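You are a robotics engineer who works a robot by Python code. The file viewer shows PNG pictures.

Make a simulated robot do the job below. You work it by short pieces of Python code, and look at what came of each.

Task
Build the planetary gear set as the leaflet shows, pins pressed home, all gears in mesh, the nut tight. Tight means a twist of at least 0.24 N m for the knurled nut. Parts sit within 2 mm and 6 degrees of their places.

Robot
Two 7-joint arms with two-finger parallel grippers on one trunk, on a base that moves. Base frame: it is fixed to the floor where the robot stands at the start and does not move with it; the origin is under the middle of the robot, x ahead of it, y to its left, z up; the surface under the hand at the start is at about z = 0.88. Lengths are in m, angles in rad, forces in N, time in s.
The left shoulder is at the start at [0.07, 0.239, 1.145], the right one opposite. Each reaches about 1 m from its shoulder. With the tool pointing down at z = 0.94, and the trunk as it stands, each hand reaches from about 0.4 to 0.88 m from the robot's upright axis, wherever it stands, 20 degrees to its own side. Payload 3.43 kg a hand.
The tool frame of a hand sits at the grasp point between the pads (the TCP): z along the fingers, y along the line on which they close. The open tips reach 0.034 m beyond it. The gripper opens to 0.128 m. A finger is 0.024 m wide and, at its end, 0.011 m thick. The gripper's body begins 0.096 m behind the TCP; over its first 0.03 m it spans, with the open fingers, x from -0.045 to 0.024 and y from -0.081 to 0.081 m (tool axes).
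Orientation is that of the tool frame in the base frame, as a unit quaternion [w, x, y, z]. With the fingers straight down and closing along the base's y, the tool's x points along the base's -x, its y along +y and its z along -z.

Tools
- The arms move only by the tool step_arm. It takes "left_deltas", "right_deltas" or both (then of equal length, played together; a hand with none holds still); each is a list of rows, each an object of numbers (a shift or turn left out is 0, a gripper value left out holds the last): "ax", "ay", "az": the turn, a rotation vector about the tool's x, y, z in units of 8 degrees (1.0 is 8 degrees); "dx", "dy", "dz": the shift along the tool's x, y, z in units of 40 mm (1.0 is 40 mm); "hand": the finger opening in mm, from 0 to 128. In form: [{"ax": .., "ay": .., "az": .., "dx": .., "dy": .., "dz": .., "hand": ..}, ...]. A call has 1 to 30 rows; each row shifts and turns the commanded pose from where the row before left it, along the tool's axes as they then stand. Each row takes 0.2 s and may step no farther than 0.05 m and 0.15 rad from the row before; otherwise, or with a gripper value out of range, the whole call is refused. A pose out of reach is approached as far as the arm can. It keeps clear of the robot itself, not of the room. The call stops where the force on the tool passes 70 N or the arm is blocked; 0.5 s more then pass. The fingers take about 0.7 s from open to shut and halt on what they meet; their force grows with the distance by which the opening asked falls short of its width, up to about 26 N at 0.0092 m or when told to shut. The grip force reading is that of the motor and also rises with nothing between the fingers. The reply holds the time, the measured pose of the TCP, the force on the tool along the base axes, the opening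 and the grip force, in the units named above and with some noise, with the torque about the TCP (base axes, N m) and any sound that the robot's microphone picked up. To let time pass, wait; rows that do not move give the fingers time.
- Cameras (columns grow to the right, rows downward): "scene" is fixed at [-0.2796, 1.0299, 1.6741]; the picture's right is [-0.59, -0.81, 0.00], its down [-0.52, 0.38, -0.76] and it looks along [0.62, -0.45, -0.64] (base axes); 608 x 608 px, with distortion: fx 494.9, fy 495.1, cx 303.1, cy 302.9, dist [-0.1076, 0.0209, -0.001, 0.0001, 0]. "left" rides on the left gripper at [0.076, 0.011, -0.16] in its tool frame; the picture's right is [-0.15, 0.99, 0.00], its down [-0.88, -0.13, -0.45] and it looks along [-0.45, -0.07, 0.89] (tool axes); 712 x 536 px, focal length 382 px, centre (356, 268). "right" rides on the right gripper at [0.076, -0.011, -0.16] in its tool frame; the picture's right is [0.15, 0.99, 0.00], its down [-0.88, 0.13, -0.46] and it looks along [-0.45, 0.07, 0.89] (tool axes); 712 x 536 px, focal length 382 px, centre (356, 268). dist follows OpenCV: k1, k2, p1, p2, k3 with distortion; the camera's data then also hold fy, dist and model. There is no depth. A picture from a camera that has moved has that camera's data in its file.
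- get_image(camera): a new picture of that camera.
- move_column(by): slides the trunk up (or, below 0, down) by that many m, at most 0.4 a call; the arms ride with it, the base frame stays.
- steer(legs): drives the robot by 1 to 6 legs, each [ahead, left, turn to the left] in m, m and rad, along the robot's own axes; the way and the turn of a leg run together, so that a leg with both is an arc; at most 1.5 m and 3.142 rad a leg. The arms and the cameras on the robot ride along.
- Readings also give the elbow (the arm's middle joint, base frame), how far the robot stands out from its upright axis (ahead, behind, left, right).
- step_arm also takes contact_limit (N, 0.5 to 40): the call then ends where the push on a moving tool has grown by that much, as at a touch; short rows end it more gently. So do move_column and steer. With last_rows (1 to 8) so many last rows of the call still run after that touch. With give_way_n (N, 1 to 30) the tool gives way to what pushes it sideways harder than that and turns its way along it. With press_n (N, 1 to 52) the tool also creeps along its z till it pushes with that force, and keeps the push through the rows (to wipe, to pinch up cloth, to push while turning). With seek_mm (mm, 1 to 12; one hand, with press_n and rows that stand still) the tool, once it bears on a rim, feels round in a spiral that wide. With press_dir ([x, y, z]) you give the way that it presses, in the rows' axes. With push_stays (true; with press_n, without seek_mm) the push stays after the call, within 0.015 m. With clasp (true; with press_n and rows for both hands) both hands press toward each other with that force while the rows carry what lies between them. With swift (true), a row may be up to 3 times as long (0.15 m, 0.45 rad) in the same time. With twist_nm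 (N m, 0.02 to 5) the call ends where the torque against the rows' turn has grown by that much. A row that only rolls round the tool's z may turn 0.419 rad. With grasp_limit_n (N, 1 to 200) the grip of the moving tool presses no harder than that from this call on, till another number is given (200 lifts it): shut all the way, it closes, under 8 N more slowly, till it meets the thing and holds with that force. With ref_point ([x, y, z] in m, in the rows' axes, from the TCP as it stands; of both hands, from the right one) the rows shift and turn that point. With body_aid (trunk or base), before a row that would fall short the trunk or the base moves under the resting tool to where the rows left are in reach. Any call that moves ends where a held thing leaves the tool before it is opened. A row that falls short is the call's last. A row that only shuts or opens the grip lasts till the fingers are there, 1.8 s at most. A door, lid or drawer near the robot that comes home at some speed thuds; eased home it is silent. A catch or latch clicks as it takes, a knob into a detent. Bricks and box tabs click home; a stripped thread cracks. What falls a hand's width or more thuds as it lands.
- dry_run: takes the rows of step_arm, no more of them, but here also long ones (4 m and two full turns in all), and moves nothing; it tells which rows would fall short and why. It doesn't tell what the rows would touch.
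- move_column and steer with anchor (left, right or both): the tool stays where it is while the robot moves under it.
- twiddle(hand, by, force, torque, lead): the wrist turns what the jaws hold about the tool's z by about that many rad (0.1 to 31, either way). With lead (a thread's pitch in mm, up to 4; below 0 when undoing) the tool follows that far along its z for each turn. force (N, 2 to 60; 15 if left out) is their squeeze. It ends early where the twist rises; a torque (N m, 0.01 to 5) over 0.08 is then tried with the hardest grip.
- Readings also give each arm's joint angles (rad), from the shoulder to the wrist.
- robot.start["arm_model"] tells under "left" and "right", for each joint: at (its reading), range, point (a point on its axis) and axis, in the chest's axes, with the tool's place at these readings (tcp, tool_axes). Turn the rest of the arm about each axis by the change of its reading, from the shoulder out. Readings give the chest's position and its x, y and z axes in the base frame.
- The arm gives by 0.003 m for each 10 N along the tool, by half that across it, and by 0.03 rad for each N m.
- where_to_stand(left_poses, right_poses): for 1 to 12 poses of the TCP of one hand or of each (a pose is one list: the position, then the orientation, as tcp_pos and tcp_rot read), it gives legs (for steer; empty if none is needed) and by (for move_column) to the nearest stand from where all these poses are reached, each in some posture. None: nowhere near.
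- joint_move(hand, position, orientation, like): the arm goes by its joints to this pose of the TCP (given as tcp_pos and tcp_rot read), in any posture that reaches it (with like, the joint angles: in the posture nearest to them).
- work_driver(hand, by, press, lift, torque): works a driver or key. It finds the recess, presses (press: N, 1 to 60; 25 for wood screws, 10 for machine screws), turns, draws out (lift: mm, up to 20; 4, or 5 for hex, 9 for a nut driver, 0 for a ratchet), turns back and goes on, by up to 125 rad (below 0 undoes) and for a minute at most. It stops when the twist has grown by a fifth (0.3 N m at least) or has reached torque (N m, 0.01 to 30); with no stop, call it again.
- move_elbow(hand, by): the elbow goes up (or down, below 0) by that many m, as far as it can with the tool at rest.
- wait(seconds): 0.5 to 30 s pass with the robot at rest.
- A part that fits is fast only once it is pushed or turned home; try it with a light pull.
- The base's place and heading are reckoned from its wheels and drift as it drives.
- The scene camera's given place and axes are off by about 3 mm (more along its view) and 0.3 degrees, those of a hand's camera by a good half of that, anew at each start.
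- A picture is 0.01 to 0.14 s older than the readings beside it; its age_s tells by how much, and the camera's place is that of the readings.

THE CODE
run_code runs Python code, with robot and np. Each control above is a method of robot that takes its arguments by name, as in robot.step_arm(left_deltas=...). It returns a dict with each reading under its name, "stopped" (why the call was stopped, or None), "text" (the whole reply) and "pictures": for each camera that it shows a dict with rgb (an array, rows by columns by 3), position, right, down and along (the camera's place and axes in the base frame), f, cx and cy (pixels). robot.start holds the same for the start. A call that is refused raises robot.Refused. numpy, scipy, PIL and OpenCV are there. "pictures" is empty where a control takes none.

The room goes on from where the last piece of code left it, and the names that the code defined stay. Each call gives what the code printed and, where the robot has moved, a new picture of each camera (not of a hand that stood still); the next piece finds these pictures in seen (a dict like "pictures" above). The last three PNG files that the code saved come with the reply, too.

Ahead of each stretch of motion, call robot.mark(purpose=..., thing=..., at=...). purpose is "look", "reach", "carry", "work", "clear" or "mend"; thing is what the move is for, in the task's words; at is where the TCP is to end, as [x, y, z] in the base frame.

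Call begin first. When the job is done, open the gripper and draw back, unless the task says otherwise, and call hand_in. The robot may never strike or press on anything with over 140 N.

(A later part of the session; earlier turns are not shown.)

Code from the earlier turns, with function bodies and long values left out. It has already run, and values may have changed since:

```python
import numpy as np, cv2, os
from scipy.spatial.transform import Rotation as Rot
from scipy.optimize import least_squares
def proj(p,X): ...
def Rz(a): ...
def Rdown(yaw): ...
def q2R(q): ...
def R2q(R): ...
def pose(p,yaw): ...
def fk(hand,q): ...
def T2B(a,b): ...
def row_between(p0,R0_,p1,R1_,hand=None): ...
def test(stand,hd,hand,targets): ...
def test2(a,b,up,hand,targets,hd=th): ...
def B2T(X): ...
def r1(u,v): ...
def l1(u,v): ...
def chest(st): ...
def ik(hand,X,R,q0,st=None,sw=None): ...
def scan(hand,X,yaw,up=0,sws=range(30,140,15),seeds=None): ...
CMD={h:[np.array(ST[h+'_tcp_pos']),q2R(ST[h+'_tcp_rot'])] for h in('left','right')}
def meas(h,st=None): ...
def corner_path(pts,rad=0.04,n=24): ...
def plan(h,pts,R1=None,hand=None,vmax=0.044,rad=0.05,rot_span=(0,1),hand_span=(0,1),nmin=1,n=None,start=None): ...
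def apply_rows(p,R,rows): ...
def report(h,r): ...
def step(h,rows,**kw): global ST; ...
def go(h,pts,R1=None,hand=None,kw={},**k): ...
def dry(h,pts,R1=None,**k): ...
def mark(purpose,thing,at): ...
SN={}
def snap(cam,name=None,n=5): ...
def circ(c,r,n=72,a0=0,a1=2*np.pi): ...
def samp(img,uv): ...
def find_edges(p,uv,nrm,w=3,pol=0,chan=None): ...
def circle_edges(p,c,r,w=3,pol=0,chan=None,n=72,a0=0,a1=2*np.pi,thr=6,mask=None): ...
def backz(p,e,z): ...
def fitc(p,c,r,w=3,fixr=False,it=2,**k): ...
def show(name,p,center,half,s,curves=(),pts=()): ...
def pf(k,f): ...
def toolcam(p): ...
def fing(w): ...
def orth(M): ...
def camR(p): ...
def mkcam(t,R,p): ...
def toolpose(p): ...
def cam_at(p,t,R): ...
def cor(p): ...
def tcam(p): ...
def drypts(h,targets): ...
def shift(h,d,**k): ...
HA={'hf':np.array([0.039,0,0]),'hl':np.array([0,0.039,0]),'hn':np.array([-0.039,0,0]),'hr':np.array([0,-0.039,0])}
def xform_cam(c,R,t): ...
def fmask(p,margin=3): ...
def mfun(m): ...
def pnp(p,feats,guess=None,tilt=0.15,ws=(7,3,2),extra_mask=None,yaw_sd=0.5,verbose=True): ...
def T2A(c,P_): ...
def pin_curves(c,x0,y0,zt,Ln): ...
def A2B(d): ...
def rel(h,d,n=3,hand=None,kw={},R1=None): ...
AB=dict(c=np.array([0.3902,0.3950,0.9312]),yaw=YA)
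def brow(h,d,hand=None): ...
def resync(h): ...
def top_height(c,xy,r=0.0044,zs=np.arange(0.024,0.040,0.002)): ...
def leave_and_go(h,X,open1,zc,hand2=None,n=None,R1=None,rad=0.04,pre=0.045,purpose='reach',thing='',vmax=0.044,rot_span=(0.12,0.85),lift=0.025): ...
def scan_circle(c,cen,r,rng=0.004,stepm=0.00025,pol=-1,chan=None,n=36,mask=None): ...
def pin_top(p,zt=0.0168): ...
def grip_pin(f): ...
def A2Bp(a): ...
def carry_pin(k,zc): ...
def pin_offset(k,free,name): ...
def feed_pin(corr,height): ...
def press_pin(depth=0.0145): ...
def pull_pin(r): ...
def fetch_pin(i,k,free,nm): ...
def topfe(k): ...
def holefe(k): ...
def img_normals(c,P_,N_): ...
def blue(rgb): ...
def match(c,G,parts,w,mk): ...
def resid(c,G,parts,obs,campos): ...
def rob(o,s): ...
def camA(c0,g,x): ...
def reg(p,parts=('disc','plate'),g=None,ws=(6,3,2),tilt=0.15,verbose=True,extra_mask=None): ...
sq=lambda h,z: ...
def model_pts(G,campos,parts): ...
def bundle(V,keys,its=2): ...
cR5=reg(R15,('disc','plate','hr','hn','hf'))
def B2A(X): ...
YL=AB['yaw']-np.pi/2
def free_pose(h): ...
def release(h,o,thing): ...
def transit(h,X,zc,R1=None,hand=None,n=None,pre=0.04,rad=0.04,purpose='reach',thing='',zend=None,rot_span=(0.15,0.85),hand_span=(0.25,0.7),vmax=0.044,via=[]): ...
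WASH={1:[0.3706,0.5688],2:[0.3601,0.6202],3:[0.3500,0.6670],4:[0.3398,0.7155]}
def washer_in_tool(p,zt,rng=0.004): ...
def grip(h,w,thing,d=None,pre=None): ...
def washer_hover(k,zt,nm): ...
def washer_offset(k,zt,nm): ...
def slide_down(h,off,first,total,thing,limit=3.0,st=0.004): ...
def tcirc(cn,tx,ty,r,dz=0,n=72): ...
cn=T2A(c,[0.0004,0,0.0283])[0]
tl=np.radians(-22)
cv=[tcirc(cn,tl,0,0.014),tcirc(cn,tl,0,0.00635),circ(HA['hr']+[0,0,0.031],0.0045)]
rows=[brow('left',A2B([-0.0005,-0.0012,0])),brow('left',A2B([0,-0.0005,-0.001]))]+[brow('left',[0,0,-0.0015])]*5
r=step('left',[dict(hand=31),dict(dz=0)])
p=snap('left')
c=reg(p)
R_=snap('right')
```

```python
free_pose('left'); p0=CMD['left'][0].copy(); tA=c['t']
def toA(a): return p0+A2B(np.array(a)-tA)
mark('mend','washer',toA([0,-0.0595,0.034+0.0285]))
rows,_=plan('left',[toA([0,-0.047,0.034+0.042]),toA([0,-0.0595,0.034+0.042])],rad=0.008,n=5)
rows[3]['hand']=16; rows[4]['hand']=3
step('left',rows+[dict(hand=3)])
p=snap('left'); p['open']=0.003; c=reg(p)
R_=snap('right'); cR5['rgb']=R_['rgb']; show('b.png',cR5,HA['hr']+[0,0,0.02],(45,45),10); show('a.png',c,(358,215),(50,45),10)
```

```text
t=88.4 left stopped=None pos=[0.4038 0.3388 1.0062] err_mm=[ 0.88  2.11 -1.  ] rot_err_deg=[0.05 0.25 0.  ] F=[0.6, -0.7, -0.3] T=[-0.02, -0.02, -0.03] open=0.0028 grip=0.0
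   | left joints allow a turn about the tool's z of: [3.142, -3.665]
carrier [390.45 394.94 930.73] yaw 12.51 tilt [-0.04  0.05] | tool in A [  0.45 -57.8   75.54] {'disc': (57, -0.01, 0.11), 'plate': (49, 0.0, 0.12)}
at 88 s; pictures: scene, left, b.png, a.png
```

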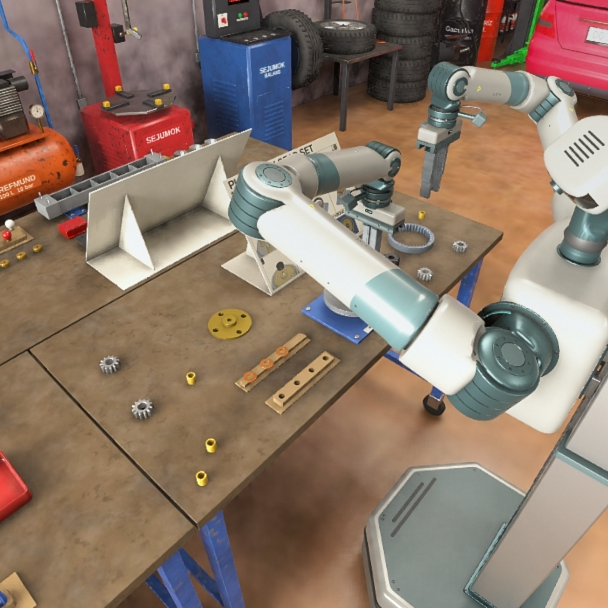

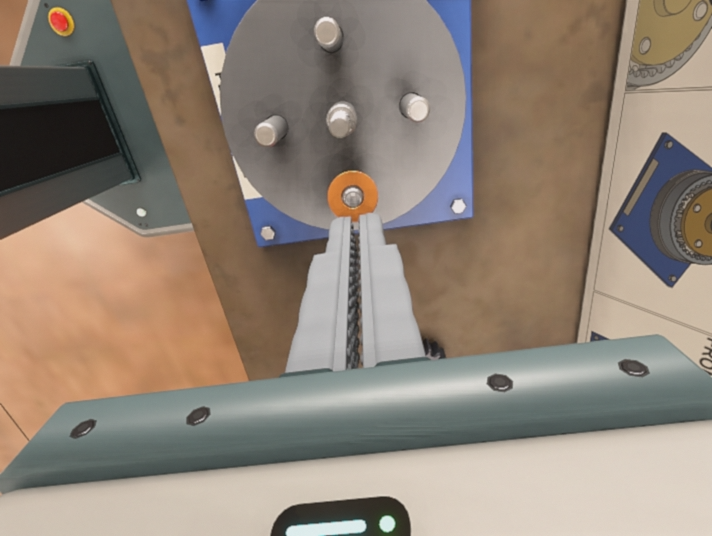

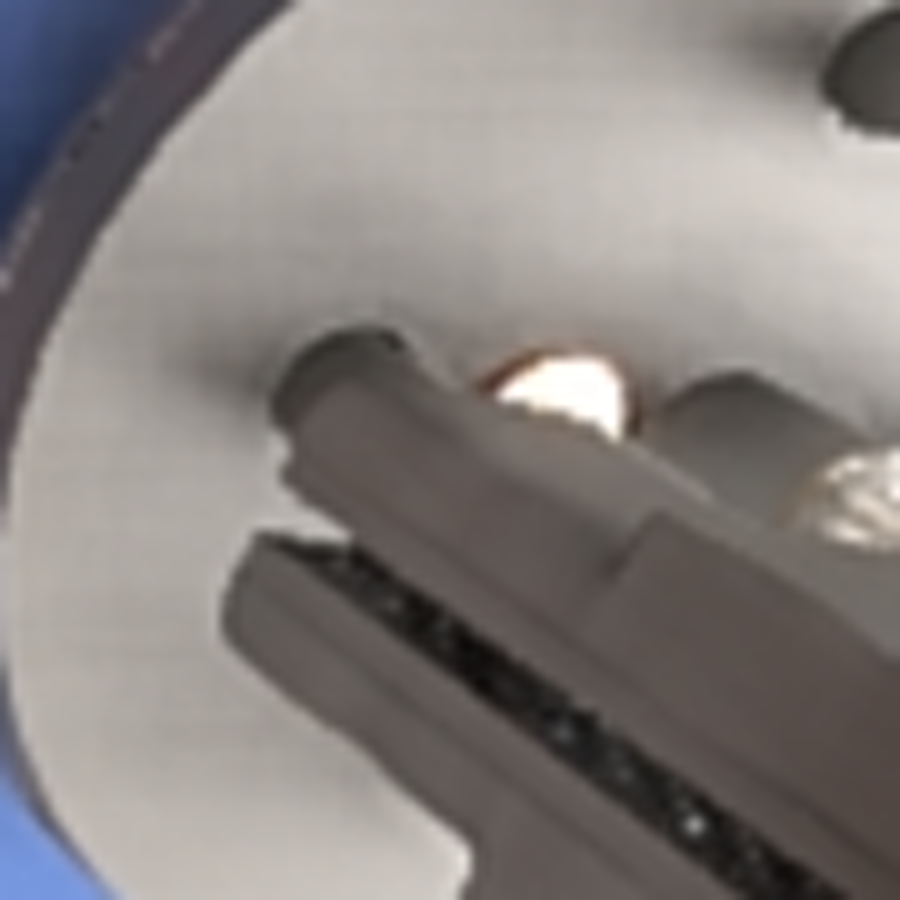

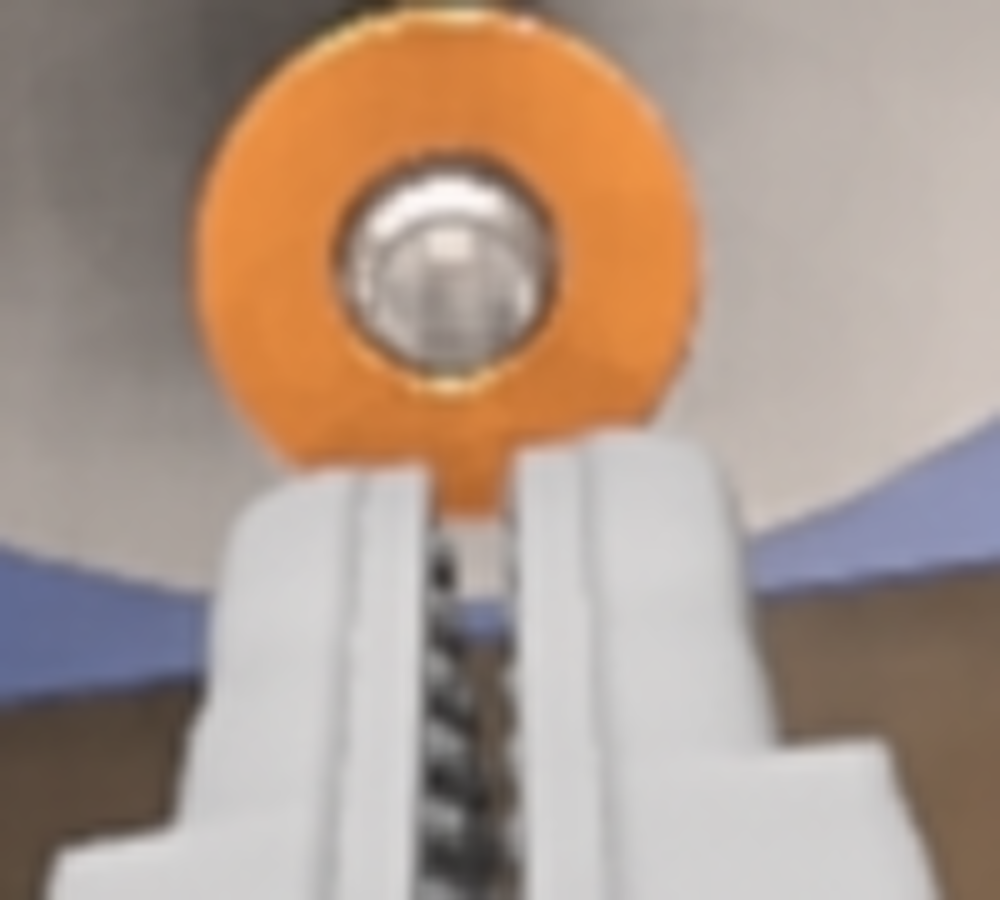

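```python
rows=[brow('left',A2B([0,-0.001,-0.002]))]+[brow('left',[0,0,-0.0017])]*6
r=step('left',rows,contact_limit=4)
if r['stopped']: resync('left')
p=snap('left'); p['open']=0.003; c=reg(p)
R_=snap('right'); cR5['rgb']=R_['rgb']; cv=[circ(HA['hr']+[0,0,0.0025],0.014)]; show('b.png',cR5,HA['hr']+[0,0,0.02],(45,45),10,cv); show('a.png',c,(358,200),(50,45),10,cv)
```

```text
t=90.2 left stopped=None pos=[0.4029 0.3368 0.9953] err_mm=[-0.24  1.09  0.3 ] rot_err_deg=[0.05 0.25 0.  ] F=[-0.9, 0.5, -0.3] T=[0.01, 0.0, -0.03] open=0.0028 grip=0.0
   | left joints allow a turn about the tool's z of: [3.142, -3.665]
carrier [389.78 395.79 930.69] yaw 12.56 tilt [-0.03  0.08] | tool in A [  0.12 -60.28  64.1 ] {'disc': (53, -0.0, 0.12), 'plate': (46, 0.0, 0.11)}
at 90 s; pictures: scene, left, b.png, a.png
```

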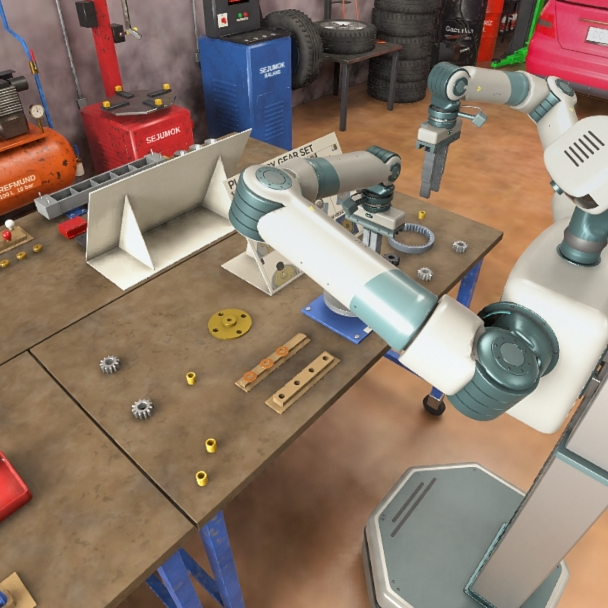

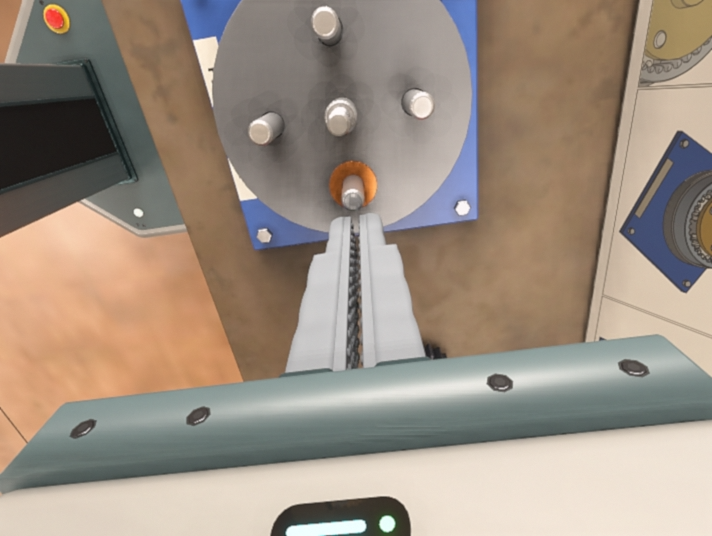

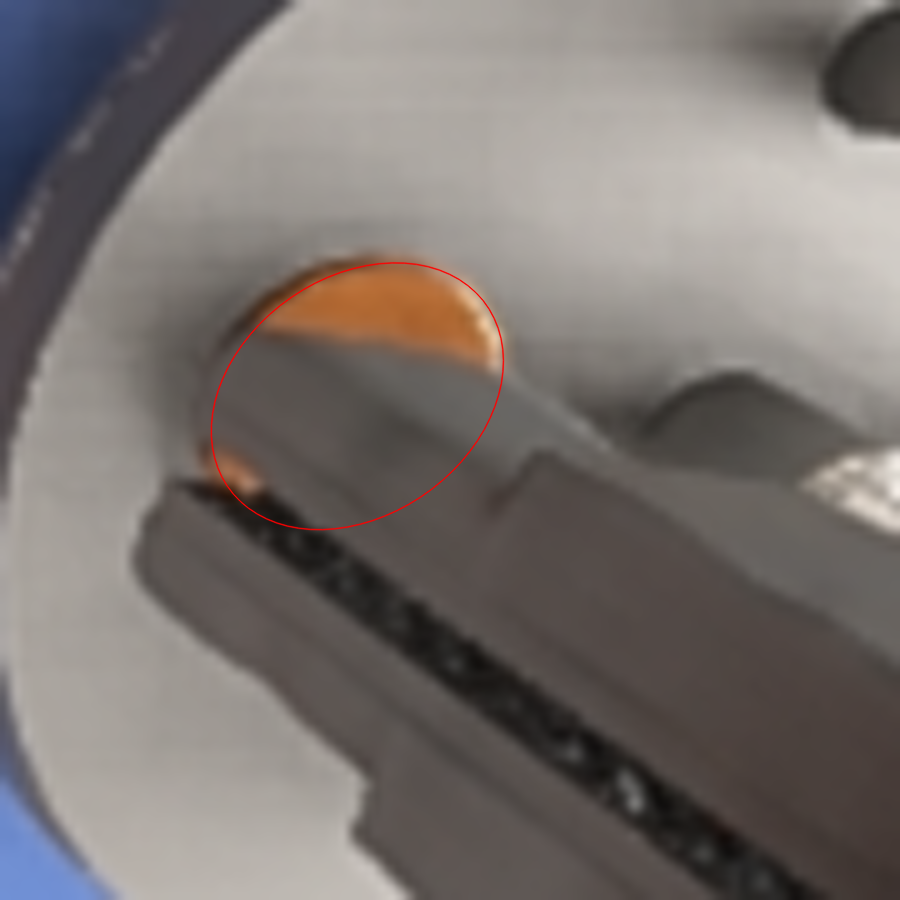

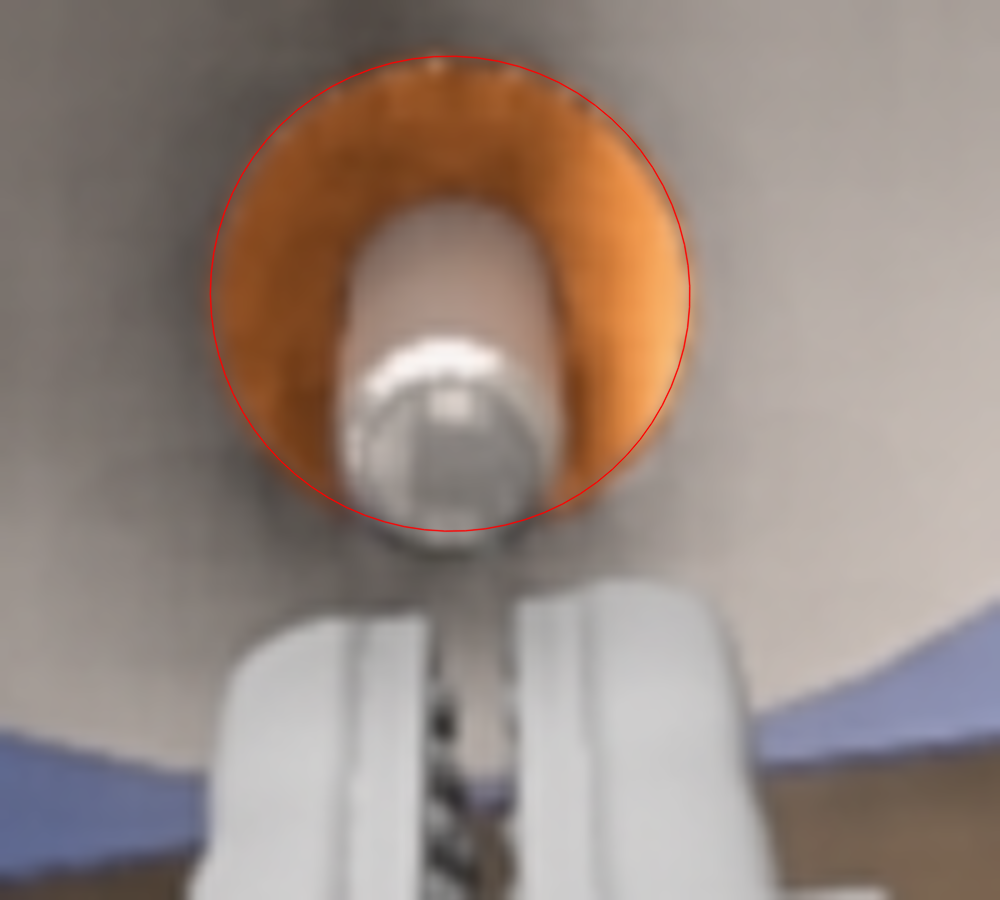

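```python
def transit(h,X,zc,R1=None,hand=None,n=None,pre=0.04,rad=0.04,purpose='reach',thing='',zend=None,rot_span=(0.15,0.85),hand_span=(0.25,0.7),vmax=0.044,via=[],still=0):
    p=CMD[h][0].copy(); X=np.array(X,float); mark(purpose,thing,X)
    pts=[[p[0],p[1],zc]]+list(via)+[[X[0],X[1],zend if zend else X[2]+pre],X]
    rows,_=plan(h,pts,R1=R1,hand=hand,n=n,rad=rad,rot_span=rot_span,hand_span=hand_span,vmax=vmax)
    return step(h,rows+[dict(dz=0)]*still)
def washer_hover(k,zt,nm):
    X=A2Bp(HA[k]+[0,0,0.031+0.005+zt+0.0025])
    transit('left',X,0.99,R1=Rdown(YL),n=13,purpose='carry',thing='washer',zend=1.02,via=[A2Bp([HA[k][0]*0.7,0.095,0.0])*[1,1,0]+[0,0,1.02]],rad=0.035,still=2)
    return washer_offset(k,zt,nm)
def fetch_washer(i,zc=1.03,via=[]):
    transit('left',WASH[i]+[0.9217],zc,R1=Rdown(YL),hand=38,n=13,thing='washer',zend=0.985,via=via,hand_span=(0.3,0.7))
    p=snap('left'); c=cor(p); zt=c['t'][2]-0.8937
    f=washer_in_tool(p,zt); f2=fitc(tcam(p),f['c'],0.0139,w=2); pf('washer',f); pf('outer',f2)
    zt2=(zt+0.1604)*0.014/f2['r']-0.1604; print('zt',zt,zt2); zt=(zt+zt2)/2
    assert np.abs(f['c'][:2]).max()<0.004 and 0.025<zt<0.031
    r=grip('left',0,'washer'); assert 0.024<r['left_opening']<0.03
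    return zt
free_pose('left')
zt=fetch_washer(2,1.035,via=[A2Bp([0,0.05,0])*[1,1,0]+[0,0,1.035]])
off=washer_hover('hn',zt,'Lw2h')
```

```text
t=93.8 left stopped=None pos=[0.3581 0.6201 0.9222] err_mm=[-2.  -0.1  0.5] rot_err_deg=[ 0.02 -0.16  0.  ] F=[0.0, -1.1, 0.4] T=[0.03, -0.02, -0.01] open=0.0381 grip=0.1
   | left joints allow a turn about the tool's z of: [2.618, -3.316]
washer c=[-1.36  1.73 27.58] d=12.73 n=72 rms=0.10
outer c=[-1.35  1.74 27.58] d=28.00 n=72 rms=0.11
zt 0.027583874273615527 0.027578197509641217
t=94.4 left stopped=None pos=[0.3593 0.6191 0.9226] err_mm=[-0.8 -1.1  0.9] rot_err_deg=[-0.07 -0.09  0.  ] F=[0.0, 1.0, 0.3] T=[0.0, 0.02, -0.02] open=0.0267 grip=26.1
   | left joints allow a turn about the tool's z of: [2.618, -3.316]
t=98.1 left stopped=None pos=[0.3514 0.3869 0.9947] err_mm=[-0.82  0.14 -2.38] rot_err_deg=[ 0.09 -0.07  0.  ] F=[0.2, -1.0, 0.3] T=[0.0, 0.01, -0.01] open=0.0267 grip=26.3
   | left joints allow a turn about the tool's z of: [3.142, -3.665]
carrier [390.05 394.81 931.09] yaw 12.52 tilt [-0.12 -0.01] | tool in A [-38.87   0.04  64.1 ] {'disc': (63, -0.01, 0.13), 'plate': (66, 0.0, 0.12)}
outer c=[-1.1  -0.36 27.58] d=28.98 n=57 rms=0.24
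inner c=[-0.32  0.06 27.58] d=11.62 n=72 rms=0.20
washer off [-0.   -0.61  5.52]
at 98 s; pictures: scene, left, a.png, b.png
```

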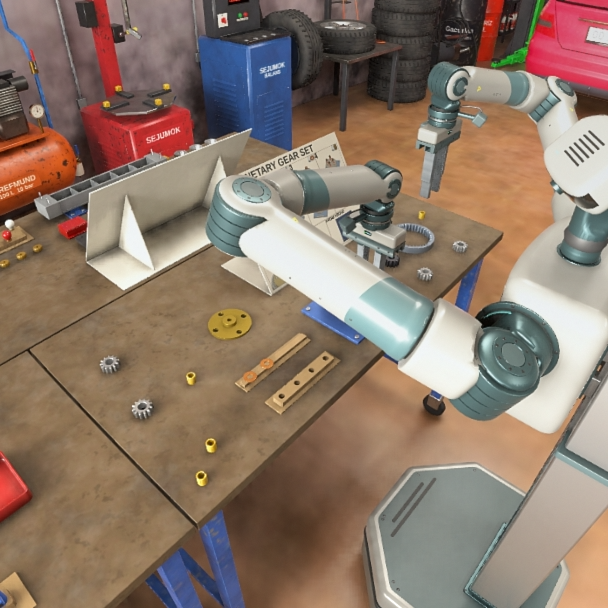

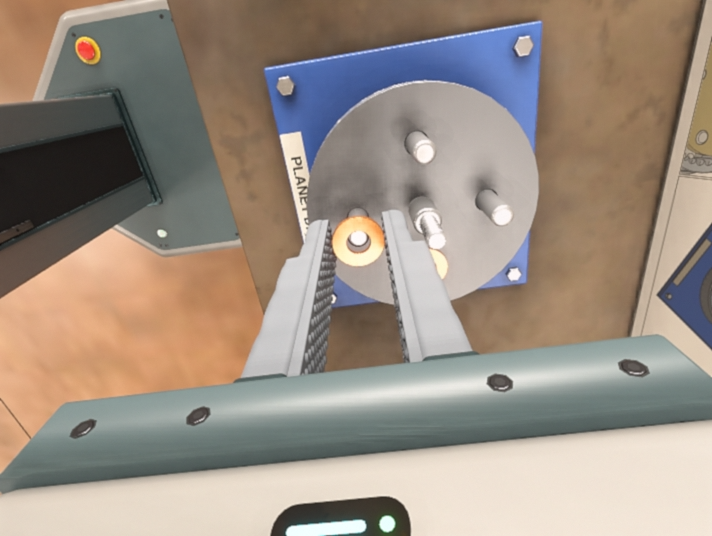

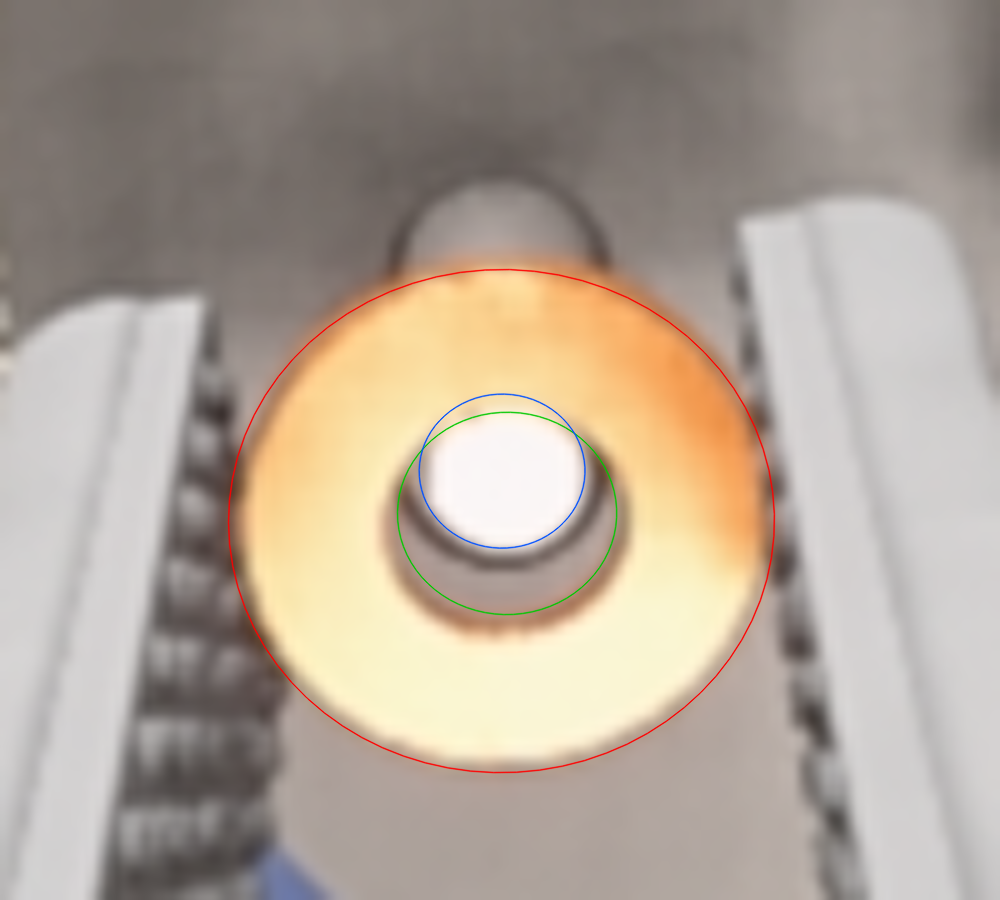

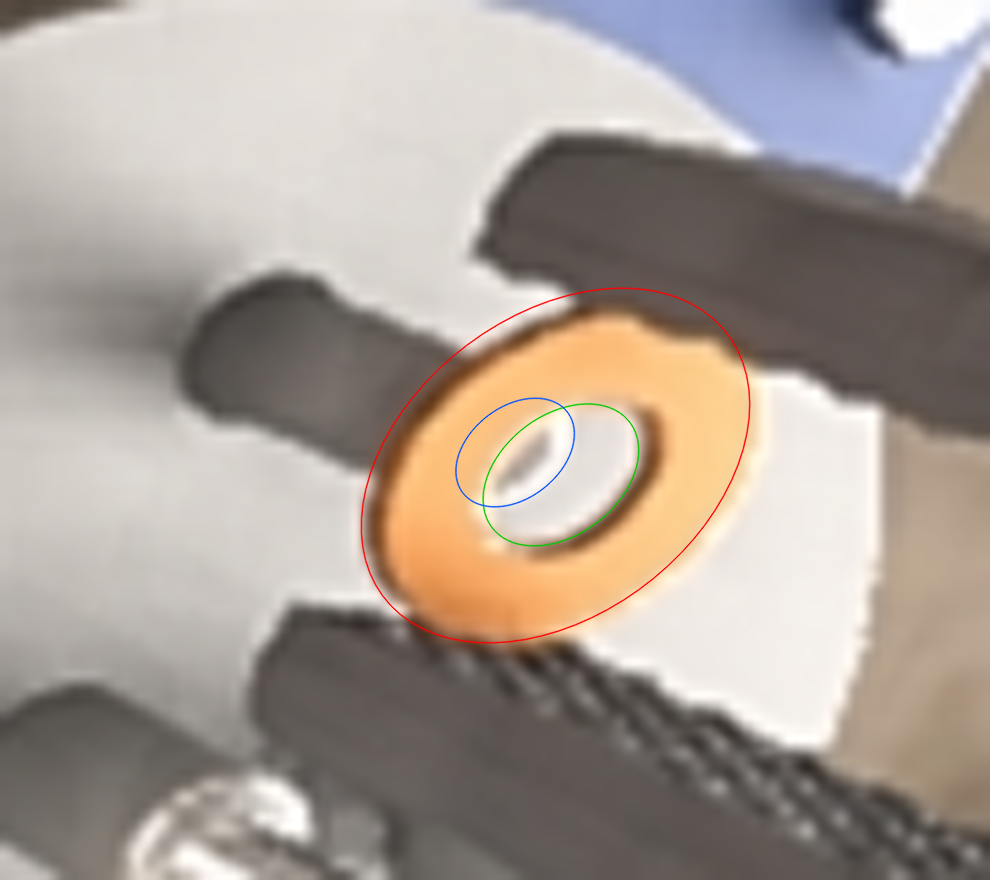

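```python
def hull_mask(c,pts_list,shape=(536,712),margin=2):
    m=np.zeros(shape,np.uint8)
    for P_ in pts_list: cv2.fillConvexPoly(m,cv2.convexHull(np.round(proj(c,P_)).astype(np.int32)),1)
    return cv2.dilate(m,np.ones((2*margin+1,)*2,np.uint8))
def finger_boxes(c,w,sides=(1,-1)):
    out=[]
    for s in sides:
        for (z0,z1,tk) in((0.034,-0.01,0.0115),(-0.009,-0.096,0.017)):
            out.append(T2A(c,np.array([[x,s*(w/2+y),z] for x in(-0.012,0.012) for y in(0,tk) for z in(z0,z1)])))
    out.append(T2A(c,np.array([[x,y,z] for x in(-0.045,0.03) for y in(-0.085,0.085) for z in(-0.096,-0.16)])))
    return out
def side_cam(cl,w,other='right',name=None):
    """picture of the other hand's camera, registered, with the working hand masked"""
    p=snap(other,name); c0=reg(p,verbose=False,ws=(4,))
    m=hull_mask(c0,finger_boxes(cl,w)); c=reg(p,extra_mask=m,g=AB2[other],tilt=0.1,verbose=False)
    near=1 if (cl['R'][:,1]@(c['position']-cl['t']))>0 else -1
    c['mask']=hull_mask(c,finger_boxes(cl,w,(near,)),margin=2); return c
AB2={'left':AB,'right':dict(c=np.array([0.3912,0.3952,0.9309]),yaw=np.radians(12.42))}
def tube_edges(c,cn,ro,ri,h,tilt=(0,0),n=60,use=('ot','ob','it')):
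    """occluding edges of a tube whose top centre is cn, seen from c: list of (kind, angle index)"""
    a=np.linspace(0,2*np.pi,n,endpoint=False); N=np.stack([np.cos(a),np.sin(a),0*a],1)
    v=c['position']-cn; v[2]=0; v/=np.linalg.norm(v); fa=N@v
    L=[]
    if 'ot' in use: L.append((N[fa<-0.1]*ro,N[fa<-0.1]))
    if 'ob' in use: L.append((N[fa>0.1]*ro-[0,0,h],N[fa>0.1]))
    if 'it' in use: L.append((N[fa>0.1]*ri,N[fa>0.1]))
    if 'otn' in use: L.append((N[fa>0.1]*ro,N[fa>0.1]))
    if 'itf' in use: L.append((N[fa<-0.1]*ri,N[fa<-0.1]))
    return np.vstack([l[0] for l in L]),np.vstack([l[1] for l in L])
def stereo_fit(cams,cn,ro,ri,h,uses,ws=(2.5,1.5,1.2),zsd=0.002,thr=6,free_r=True):
    x=np.zeros(4); cn=np.array(cn,float)
    for w in ws:
        D=[]
        for c,use in zip(cams,uses):
            P_,N_=tube_edges(c,cn+x[:3],ro,ri,h,use=use); uv,nr=img_normals(c,cn+x[:3]+P_,N_); e,m=find_edges(c,uv,nr,w)
            ok=m>thr
            if 'mask' in c: ok&=mfun(c['mask'])(e)
            D.append((c,P_[ok],N_[ok],e[ok],nr[ok]))
        def f(x,split=False):
            o=[((proj(c,cn+x[:3]+P_+N_*x[3]*np.sign(np.linalg.norm(P_[:,:2],axis=1)-(ro+ri)/2)[:,None])-e)*nr).sum(1) for c,P_,N_,e,nr in D]
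            if split: return o
            return np.r_[np.concatenate([rob(k,0.4)*0.5 for k in o]),x[2]/zsd,x[3]/(0.0002 if free_r else 1e-6)]
        x=least_squares(f,x,x_scale=1e-3).x
    print('  fit',np.round((cn+x[:3])*1e3,2),'moved',np.round(x*1e3,2),[(len(o),round(float(np.median(np.abs(o))),2)) for o in f(x,True)])
    return cn+x[:3],[d[3] for d in D]
p=SN['Lw2h']; cl=reg(p); cl['mask']=fmask(p,1); cr=side_cam(cl,0.027,name='Rw2h'); print(cr['x'])
cn0=T2A(cl,[-0.001,0,zt])[0]
cn,E=stereo_fit([cl,cr],cn0,0.014,0.00635,0.0025,[('ot','ob','it')]*2)
cv=[circ(cn,0.014),circ(cn,0.00635),circ(HA['hn']+[0,0,0.031],0.0045),circ(cn-[0,0,0.0025],0.014),circ(HA['hn'],0.0068)]
show('a.png',cl,(358,235),(40,40),13,cv,[E[0]]); show('b.png',cr,HA['hn']+[0,0,0.025],(35,30),15,cv,[E[1]])
```

```text
carrier [390.05 394.81 931.09] yaw 12.52 tilt [-0.12 -0.01] | tool in A [-38.87   0.04  64.1 ] {'disc': (63, -0.01, 0.13), 'plate': (66, 0.0, 0.12)}
[-0.0003  0.0006  0.001  -0.0001 -0.0003  0.0015]
  fit [-38.92  -0.71  37.68] moved [-0.07  0.19  1.16 -0.33] [(71, 0.37), (71, 0.32)]
at 98 s; pictures: a.png, b.png
```

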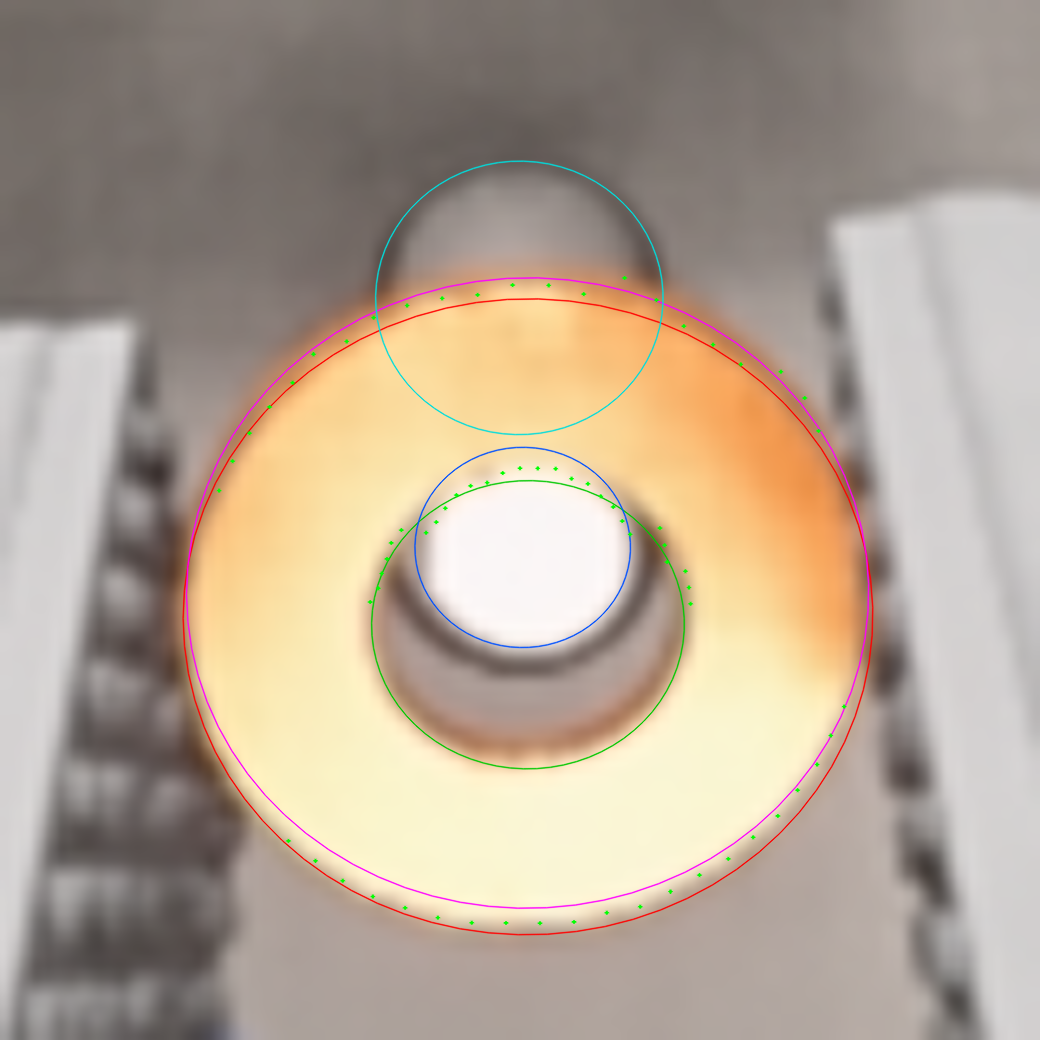

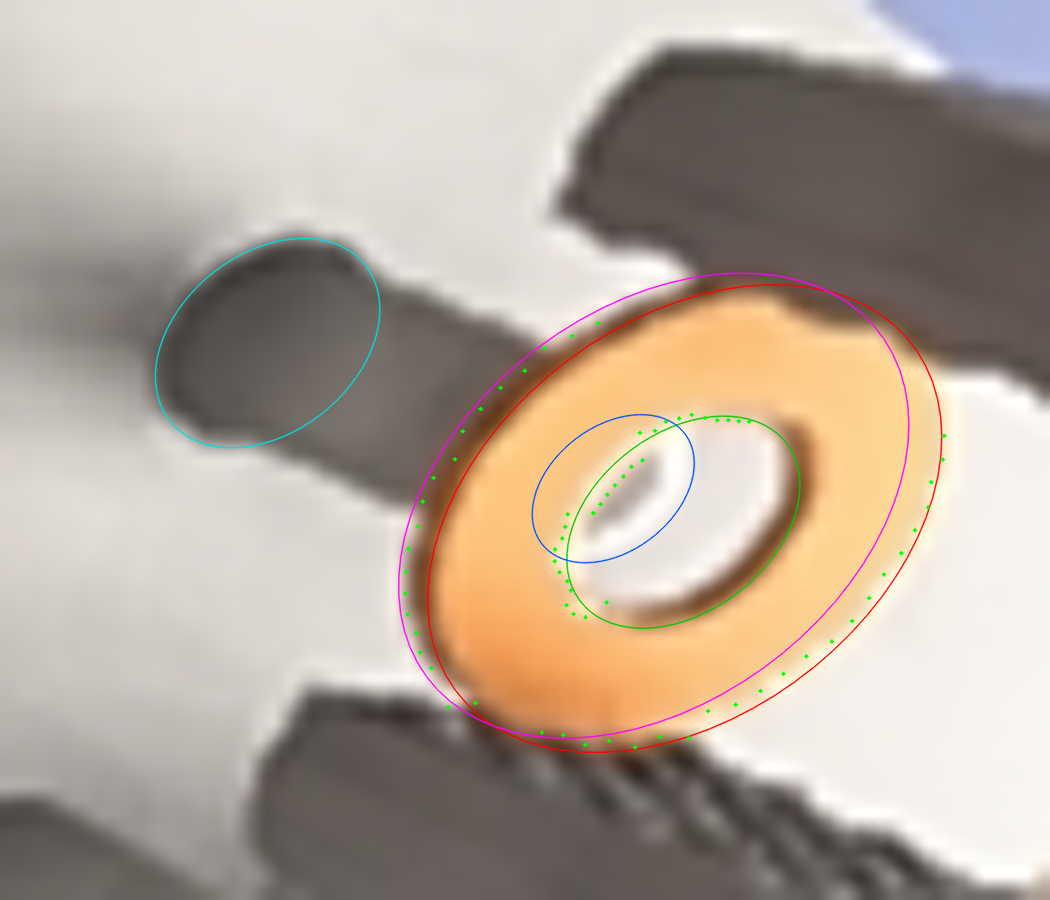

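```python
def washer_stereo(k,zt,nm=None):
    p=snap('left',nm); p['open']=0.027; cl=reg(p); cl['mask']=fmask(p,1); cr=side_cam(cl,0.027)
    tc=tcam(p); cc=scan_circle(tc,[0,0,zt],0.0139,rng=0.004,stepm=0.0004,pol=-1,mask=mfun(cl['mask']))
    cn,E=stereo_fit([cl,cr],T2A(cl,cc)[0]+[0,0.0002,0.0006],0.0139,0.00635,0.002,[('ot','otn','itf')]*2,ws=(1.5,1.2,1.0))
    cv=[circ(cn,0.0139),circ(cn,0.00635),circ(HA[k]+[0,0,0.031],0.0045),circ(HA[k],0.0068)]
    show('a.png',cl,(358,235),(40,40),11,cv,[E[0]]); show('b.png',cr,HA[k]+[0,0,0.025],(35,30),13,cv,[E[1]])
    off=cn-HA[k]-[0,0,0.033]; print('off',np.round(off*1e3,2)); return off,cl
mark('carry','washer',CMD['left'][0]+[0,0,-0.003])
step('left',[brow('left',A2B([0.0001,0.0003,-0.0015])),brow('left',[0,0,-0.0015]),dict(dz=0)])
off,cl=washer_stereo('hn',zt)
```

```text
t=98.8 left stopped=None pos=[0.3536 0.3896 0.9938] err_mm=[ 1.34  2.53 -0.28] rot_err_deg=[ 0.09 -0.07  0.  ] F=[0.3, -0.5, -0.1] T=[0.0, 0.02, -0.03] open=0.0267 grip=26.3
   | left joints allow a turn about the tool's z of: [3.142, -3.665]
carrier [390.81 395.76 931.04] yaw 12.52 tilt [-0.08 -0.01] | tool in A [-38.02   1.06  62.42] {'disc': (62, -0.01, 0.13), 'plate': (65, -0.0, 0.12)}
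  fit [-38.31   0.03  34.7 ] moved [ 0.1  -0.47 -0.74 -0.03] [(63, 0.22), (58, 0.31)]
off [0.69 0.03 1.7 ]
at 99 s; pictures: scene, a.png, b.png
```

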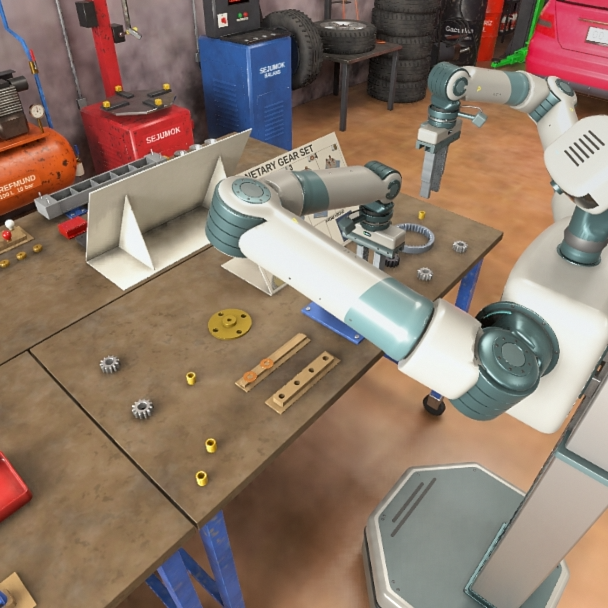

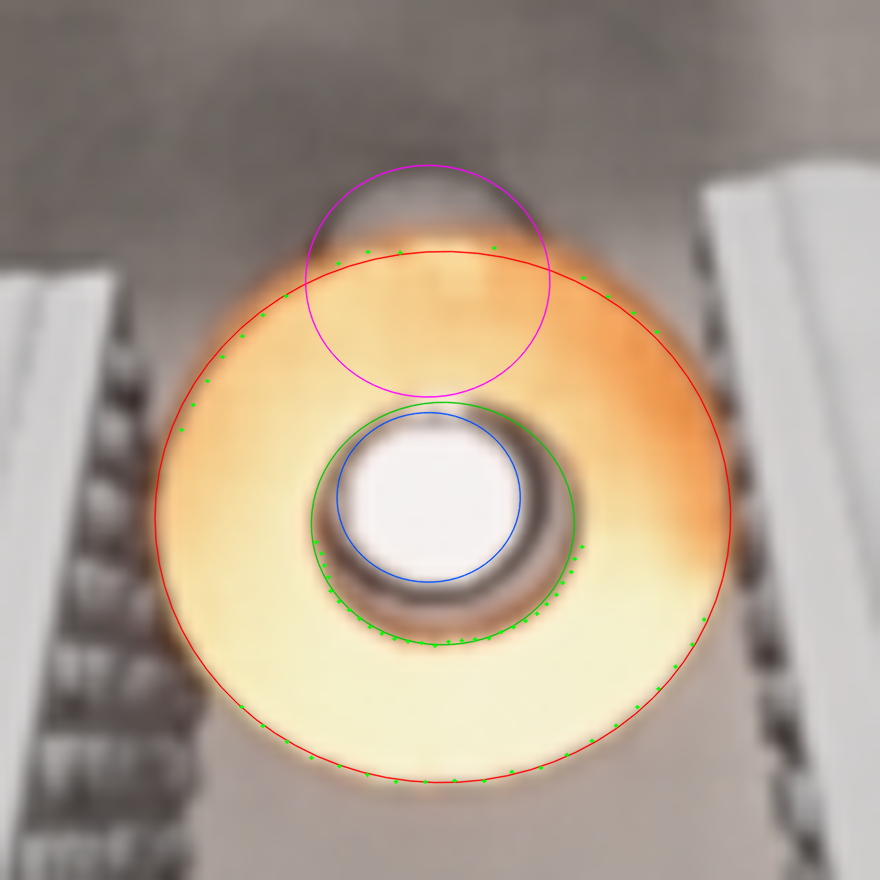

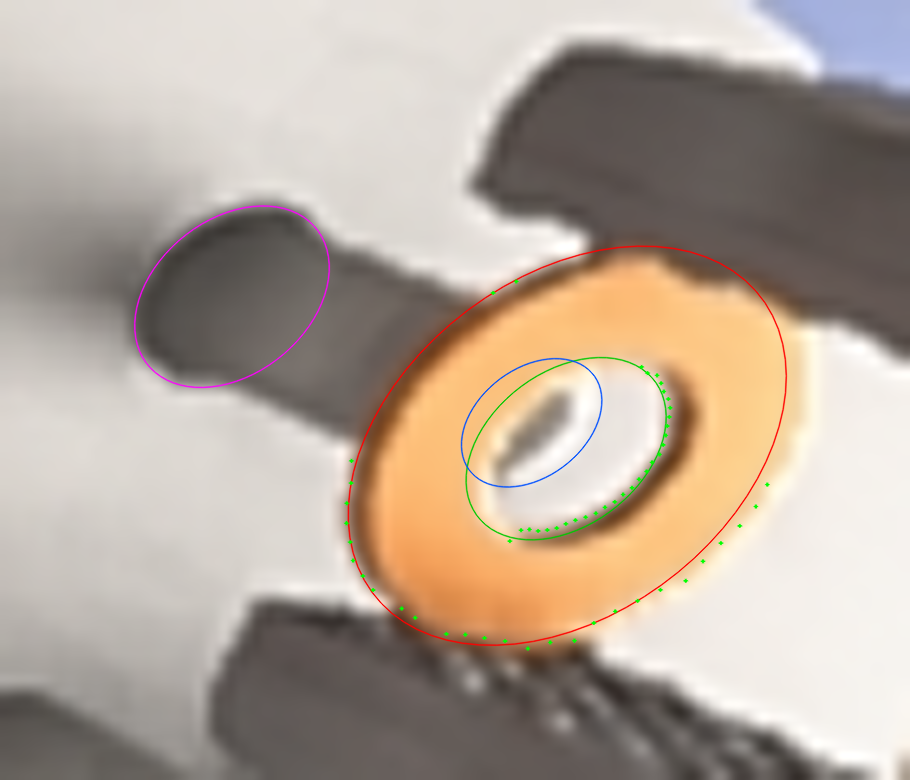

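```python
def stereo_fit2(cams,cn,feats,ws=(3,1.5,1.2),zsd=0.002,thr=5,verbose=True):
    """feats per camera: list of (radius, dz, side(+1 near,-1 far,0 all), pol or channel)"""
    x=np.zeros(4); cn=np.array(cn,float); a=np.linspace(0,2*np.pi,60,endpoint=False); N=np.stack([np.cos(a),np.sin(a),0*a],1)
    for w in ws:
        D=[]
        for c,fe in zip(cams,feats):
            v=c['position']-cn; v[2]=0; v/=np.linalg.norm(v); fa=N@v
            for r_,dz,side,pol in fe:
                N_=N[fa*side>0.25] if side else N; P_=N_*r_+[0,0,dz]
                uv,nr=img_normals(c,cn+x[:3]+P_,N_)
                e,m=find_edges(c,uv,nr,w,**({'pol':pol} if np.isscalar(pol) else {'chan':pol})); ok=m>thr
                if 'mask' in c: ok&=mfun(c['mask'])(e)
                if ok.any(): D.append((c,P_[ok],N_[ok],e[ok],nr[ok],pol if np.isscalar(pol) else -1))
        def f(x,split=False):
            o=[((proj(c,cn+x[:3]+P_-N_*x[3]*pol)-e)*nr).sum(1) for c,P_,N_,e,nr,pol in D]
            if split: return o
            return np.r_[np.concatenate([rob(k,0.4)*0.5 for k in o]),x[2]/zsd,x[3]/0.0002]
        x=least_squares(f,x,x_scale=1e-3).x
    if verbose: print('  fit',np.round((cn+x[:3])*1e3,2),'moved',np.round(x*1e3,2),[(len(o),round(float(np.median(o)),2),round(float(np.median(np.abs(o))),2)) for o in f(x,True)])
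    return cn+x[:3],[np.vstack([d[3] for d in D if d[0] is c] or [np.zeros((0,2))]) for c in cams]
def washer_stereo(k,zt,nm=None):
    p=snap('left',nm); p['open']=0.027; cl=reg(p); cl['mask']=fmask(p,1); cr=side_cam(cl,0.027)
    tc=tcam(p); cc=scan_circle(tc,[0,0,zt],0.0139,rng=0.004,stepm=0.0004,pol=-1,mask=mfun(cl['mask']))
    fl=[(0.0139,0,0,-1),(0.00635,0,-1,1)]; fr=[(0.0139,0,1,-1),(0.00635,0,-1,1),(0.0139,0,-1,[-1,0,1])]
    cn,E=stereo_fit2([cl,cr],T2A(cl,cc)[0]+[0,0.0003,0.0008],[fl,fr])
    cv=[circ(cn,0.0139),circ(cn,0.00635),circ(HA[k]+[0,0,0.031],0.0045),circ(HA[k],0.0068)]
    show('a.png',cl,(358,235),(40,40),11,cv,[E[0]]); show('b.png',cr,HA[k]+[0,0,0.025],(35,30),13,cv,[E[1]])
    off=cn-HA[k]-[0,0,0.033]; print('off',np.round(off*1e3,2)); return off,cl
step('left',[brow('left',A2B([-0.0005,-0.0007,-0.0007])),brow('left',[0,0,-0.0007]),dict(dz=0)])
off,cl=washer_stereo('hn',zt)
```

```text
t=99.5 left stopped=None pos=[0.3535 0.3864 0.9925] err_mm=[ 1.58  0.12 -0.18] rot_err_deg=[ 0.09 -0.07  0.  ] F=[0.5, -0.8, 0.2] T=[0.04, 0.03, -0.02] open=0.0267 grip=26.0
   | left joints allow a turn about the tool's z of: [3.142, -3.665]
carrier [390.85 394.38 930.94] yaw 12.57 tilt [-0.07  0.  ] | tool in A [-38.43   0.28  60.58] {'disc': (62, 0.01, 0.13), 'plate': (65, 0.0, 0.11)}
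  fit [-38.64  -0.09  34.08] moved [ 0.18  0.05  0.28 -0.13] [(41, -0.14, 0.27), (25, 0.04, 0.09), (19, 0.18, 0.18), (25, -0.05, 0.19), (20, 0.45, 0.45)]
off [ 0.36 -0.09  1.08]
at 100 s; pictures: scene, a.png, b.png
```

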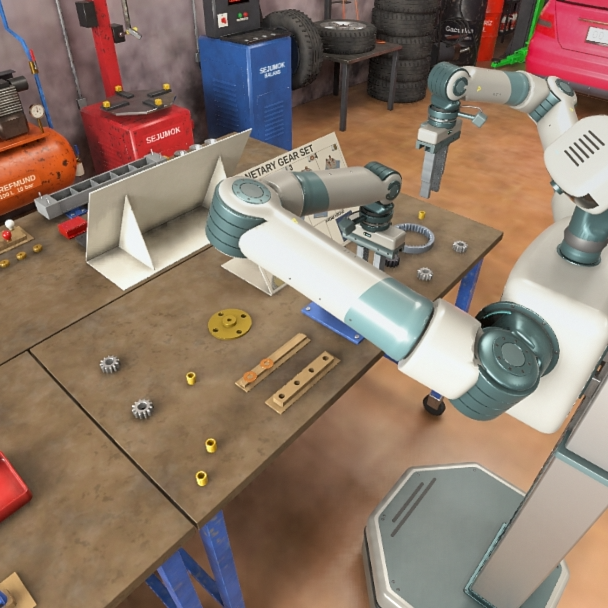

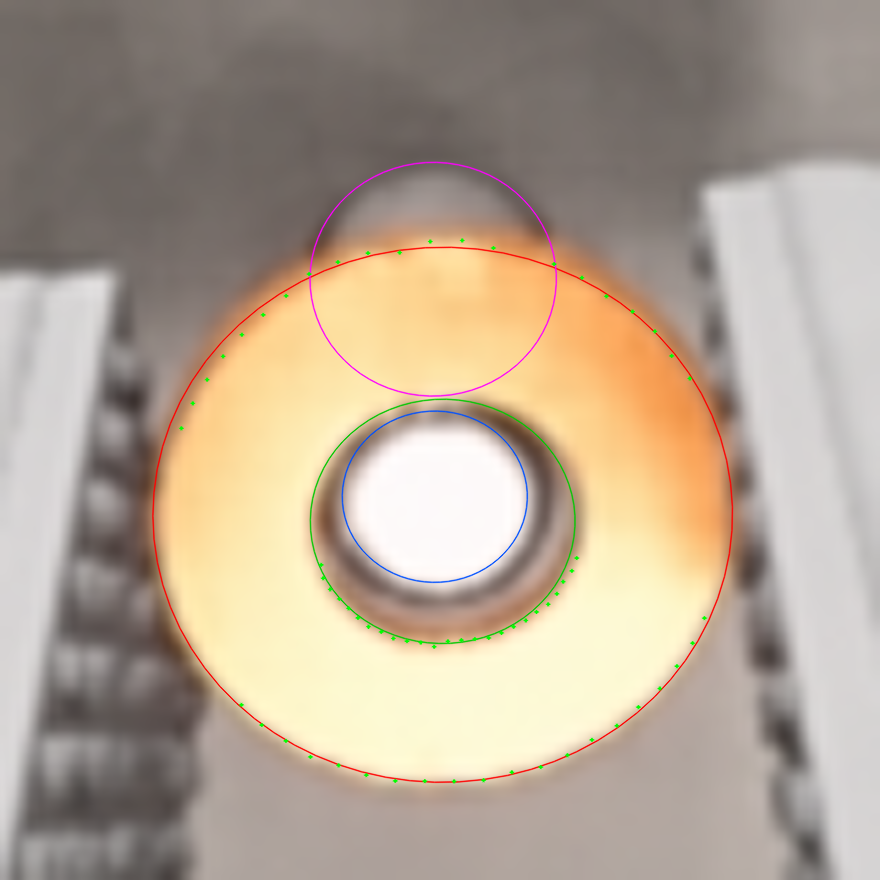

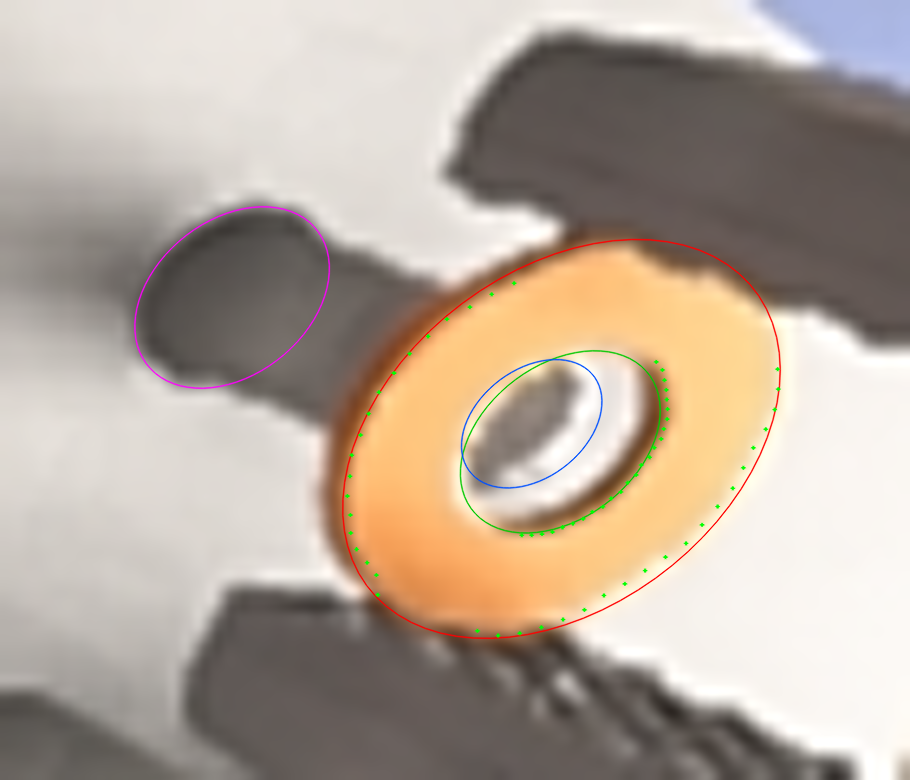

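```python
def thread_down(h,corr,total,thing,limit=4.0,slow=4,st=0.005):
    mark('carry',thing,meas(h)[0]+A2B([corr[0],corr[1],-total]))
    rest=total-0.0015*slow; n=int(np.ceil(rest/st))
    rows=[brow(h,A2B([corr[0],corr[1],-0.0015]))]+[brow(h,[0,0,-0.0015])]*(slow-1)+[brow(h,[0,0,-rest/n])]*n
    r=step(h,rows,contact_limit=limit)
    if r['stopped']: resync(h)
    return r
r=thread_down('left',[-0.0001,-0.0001],cl['t'][2]-0.0358,'washer')
p=snap('left'); p['open']=0.027; c=reg(p)
R_=snap('right'); cR5['rgb']=R_['rgb']; show('b.png',cR5,HA['hn']+[0,0,0.015],(45,40),11)
```

```text
t=101.7 left stopped=None pos=[0.3517 0.3881 0.9682] err_mm=[-0.14  1.94  0.3 ] rot_err_deg=[ 0.02 -0.16 -0.07] F=[0.9, -1.2, 0.4] T=[-0.03, 0.0, 0.03] open=0.0267 grip=26.1
   | left joints allow a turn about the tool's z of: [3.142, -3.665]
carrier [390.45 395.57 931.29] yaw 12.51 tilt [-0.09 -0.03] | tool in A [-38.98   0.84  36.45] {'disc': (54, -0.0, 0.14), 'plate': (60, 0.0, 0.12)}
at 102 s; pictures: scene, left, b.png
```

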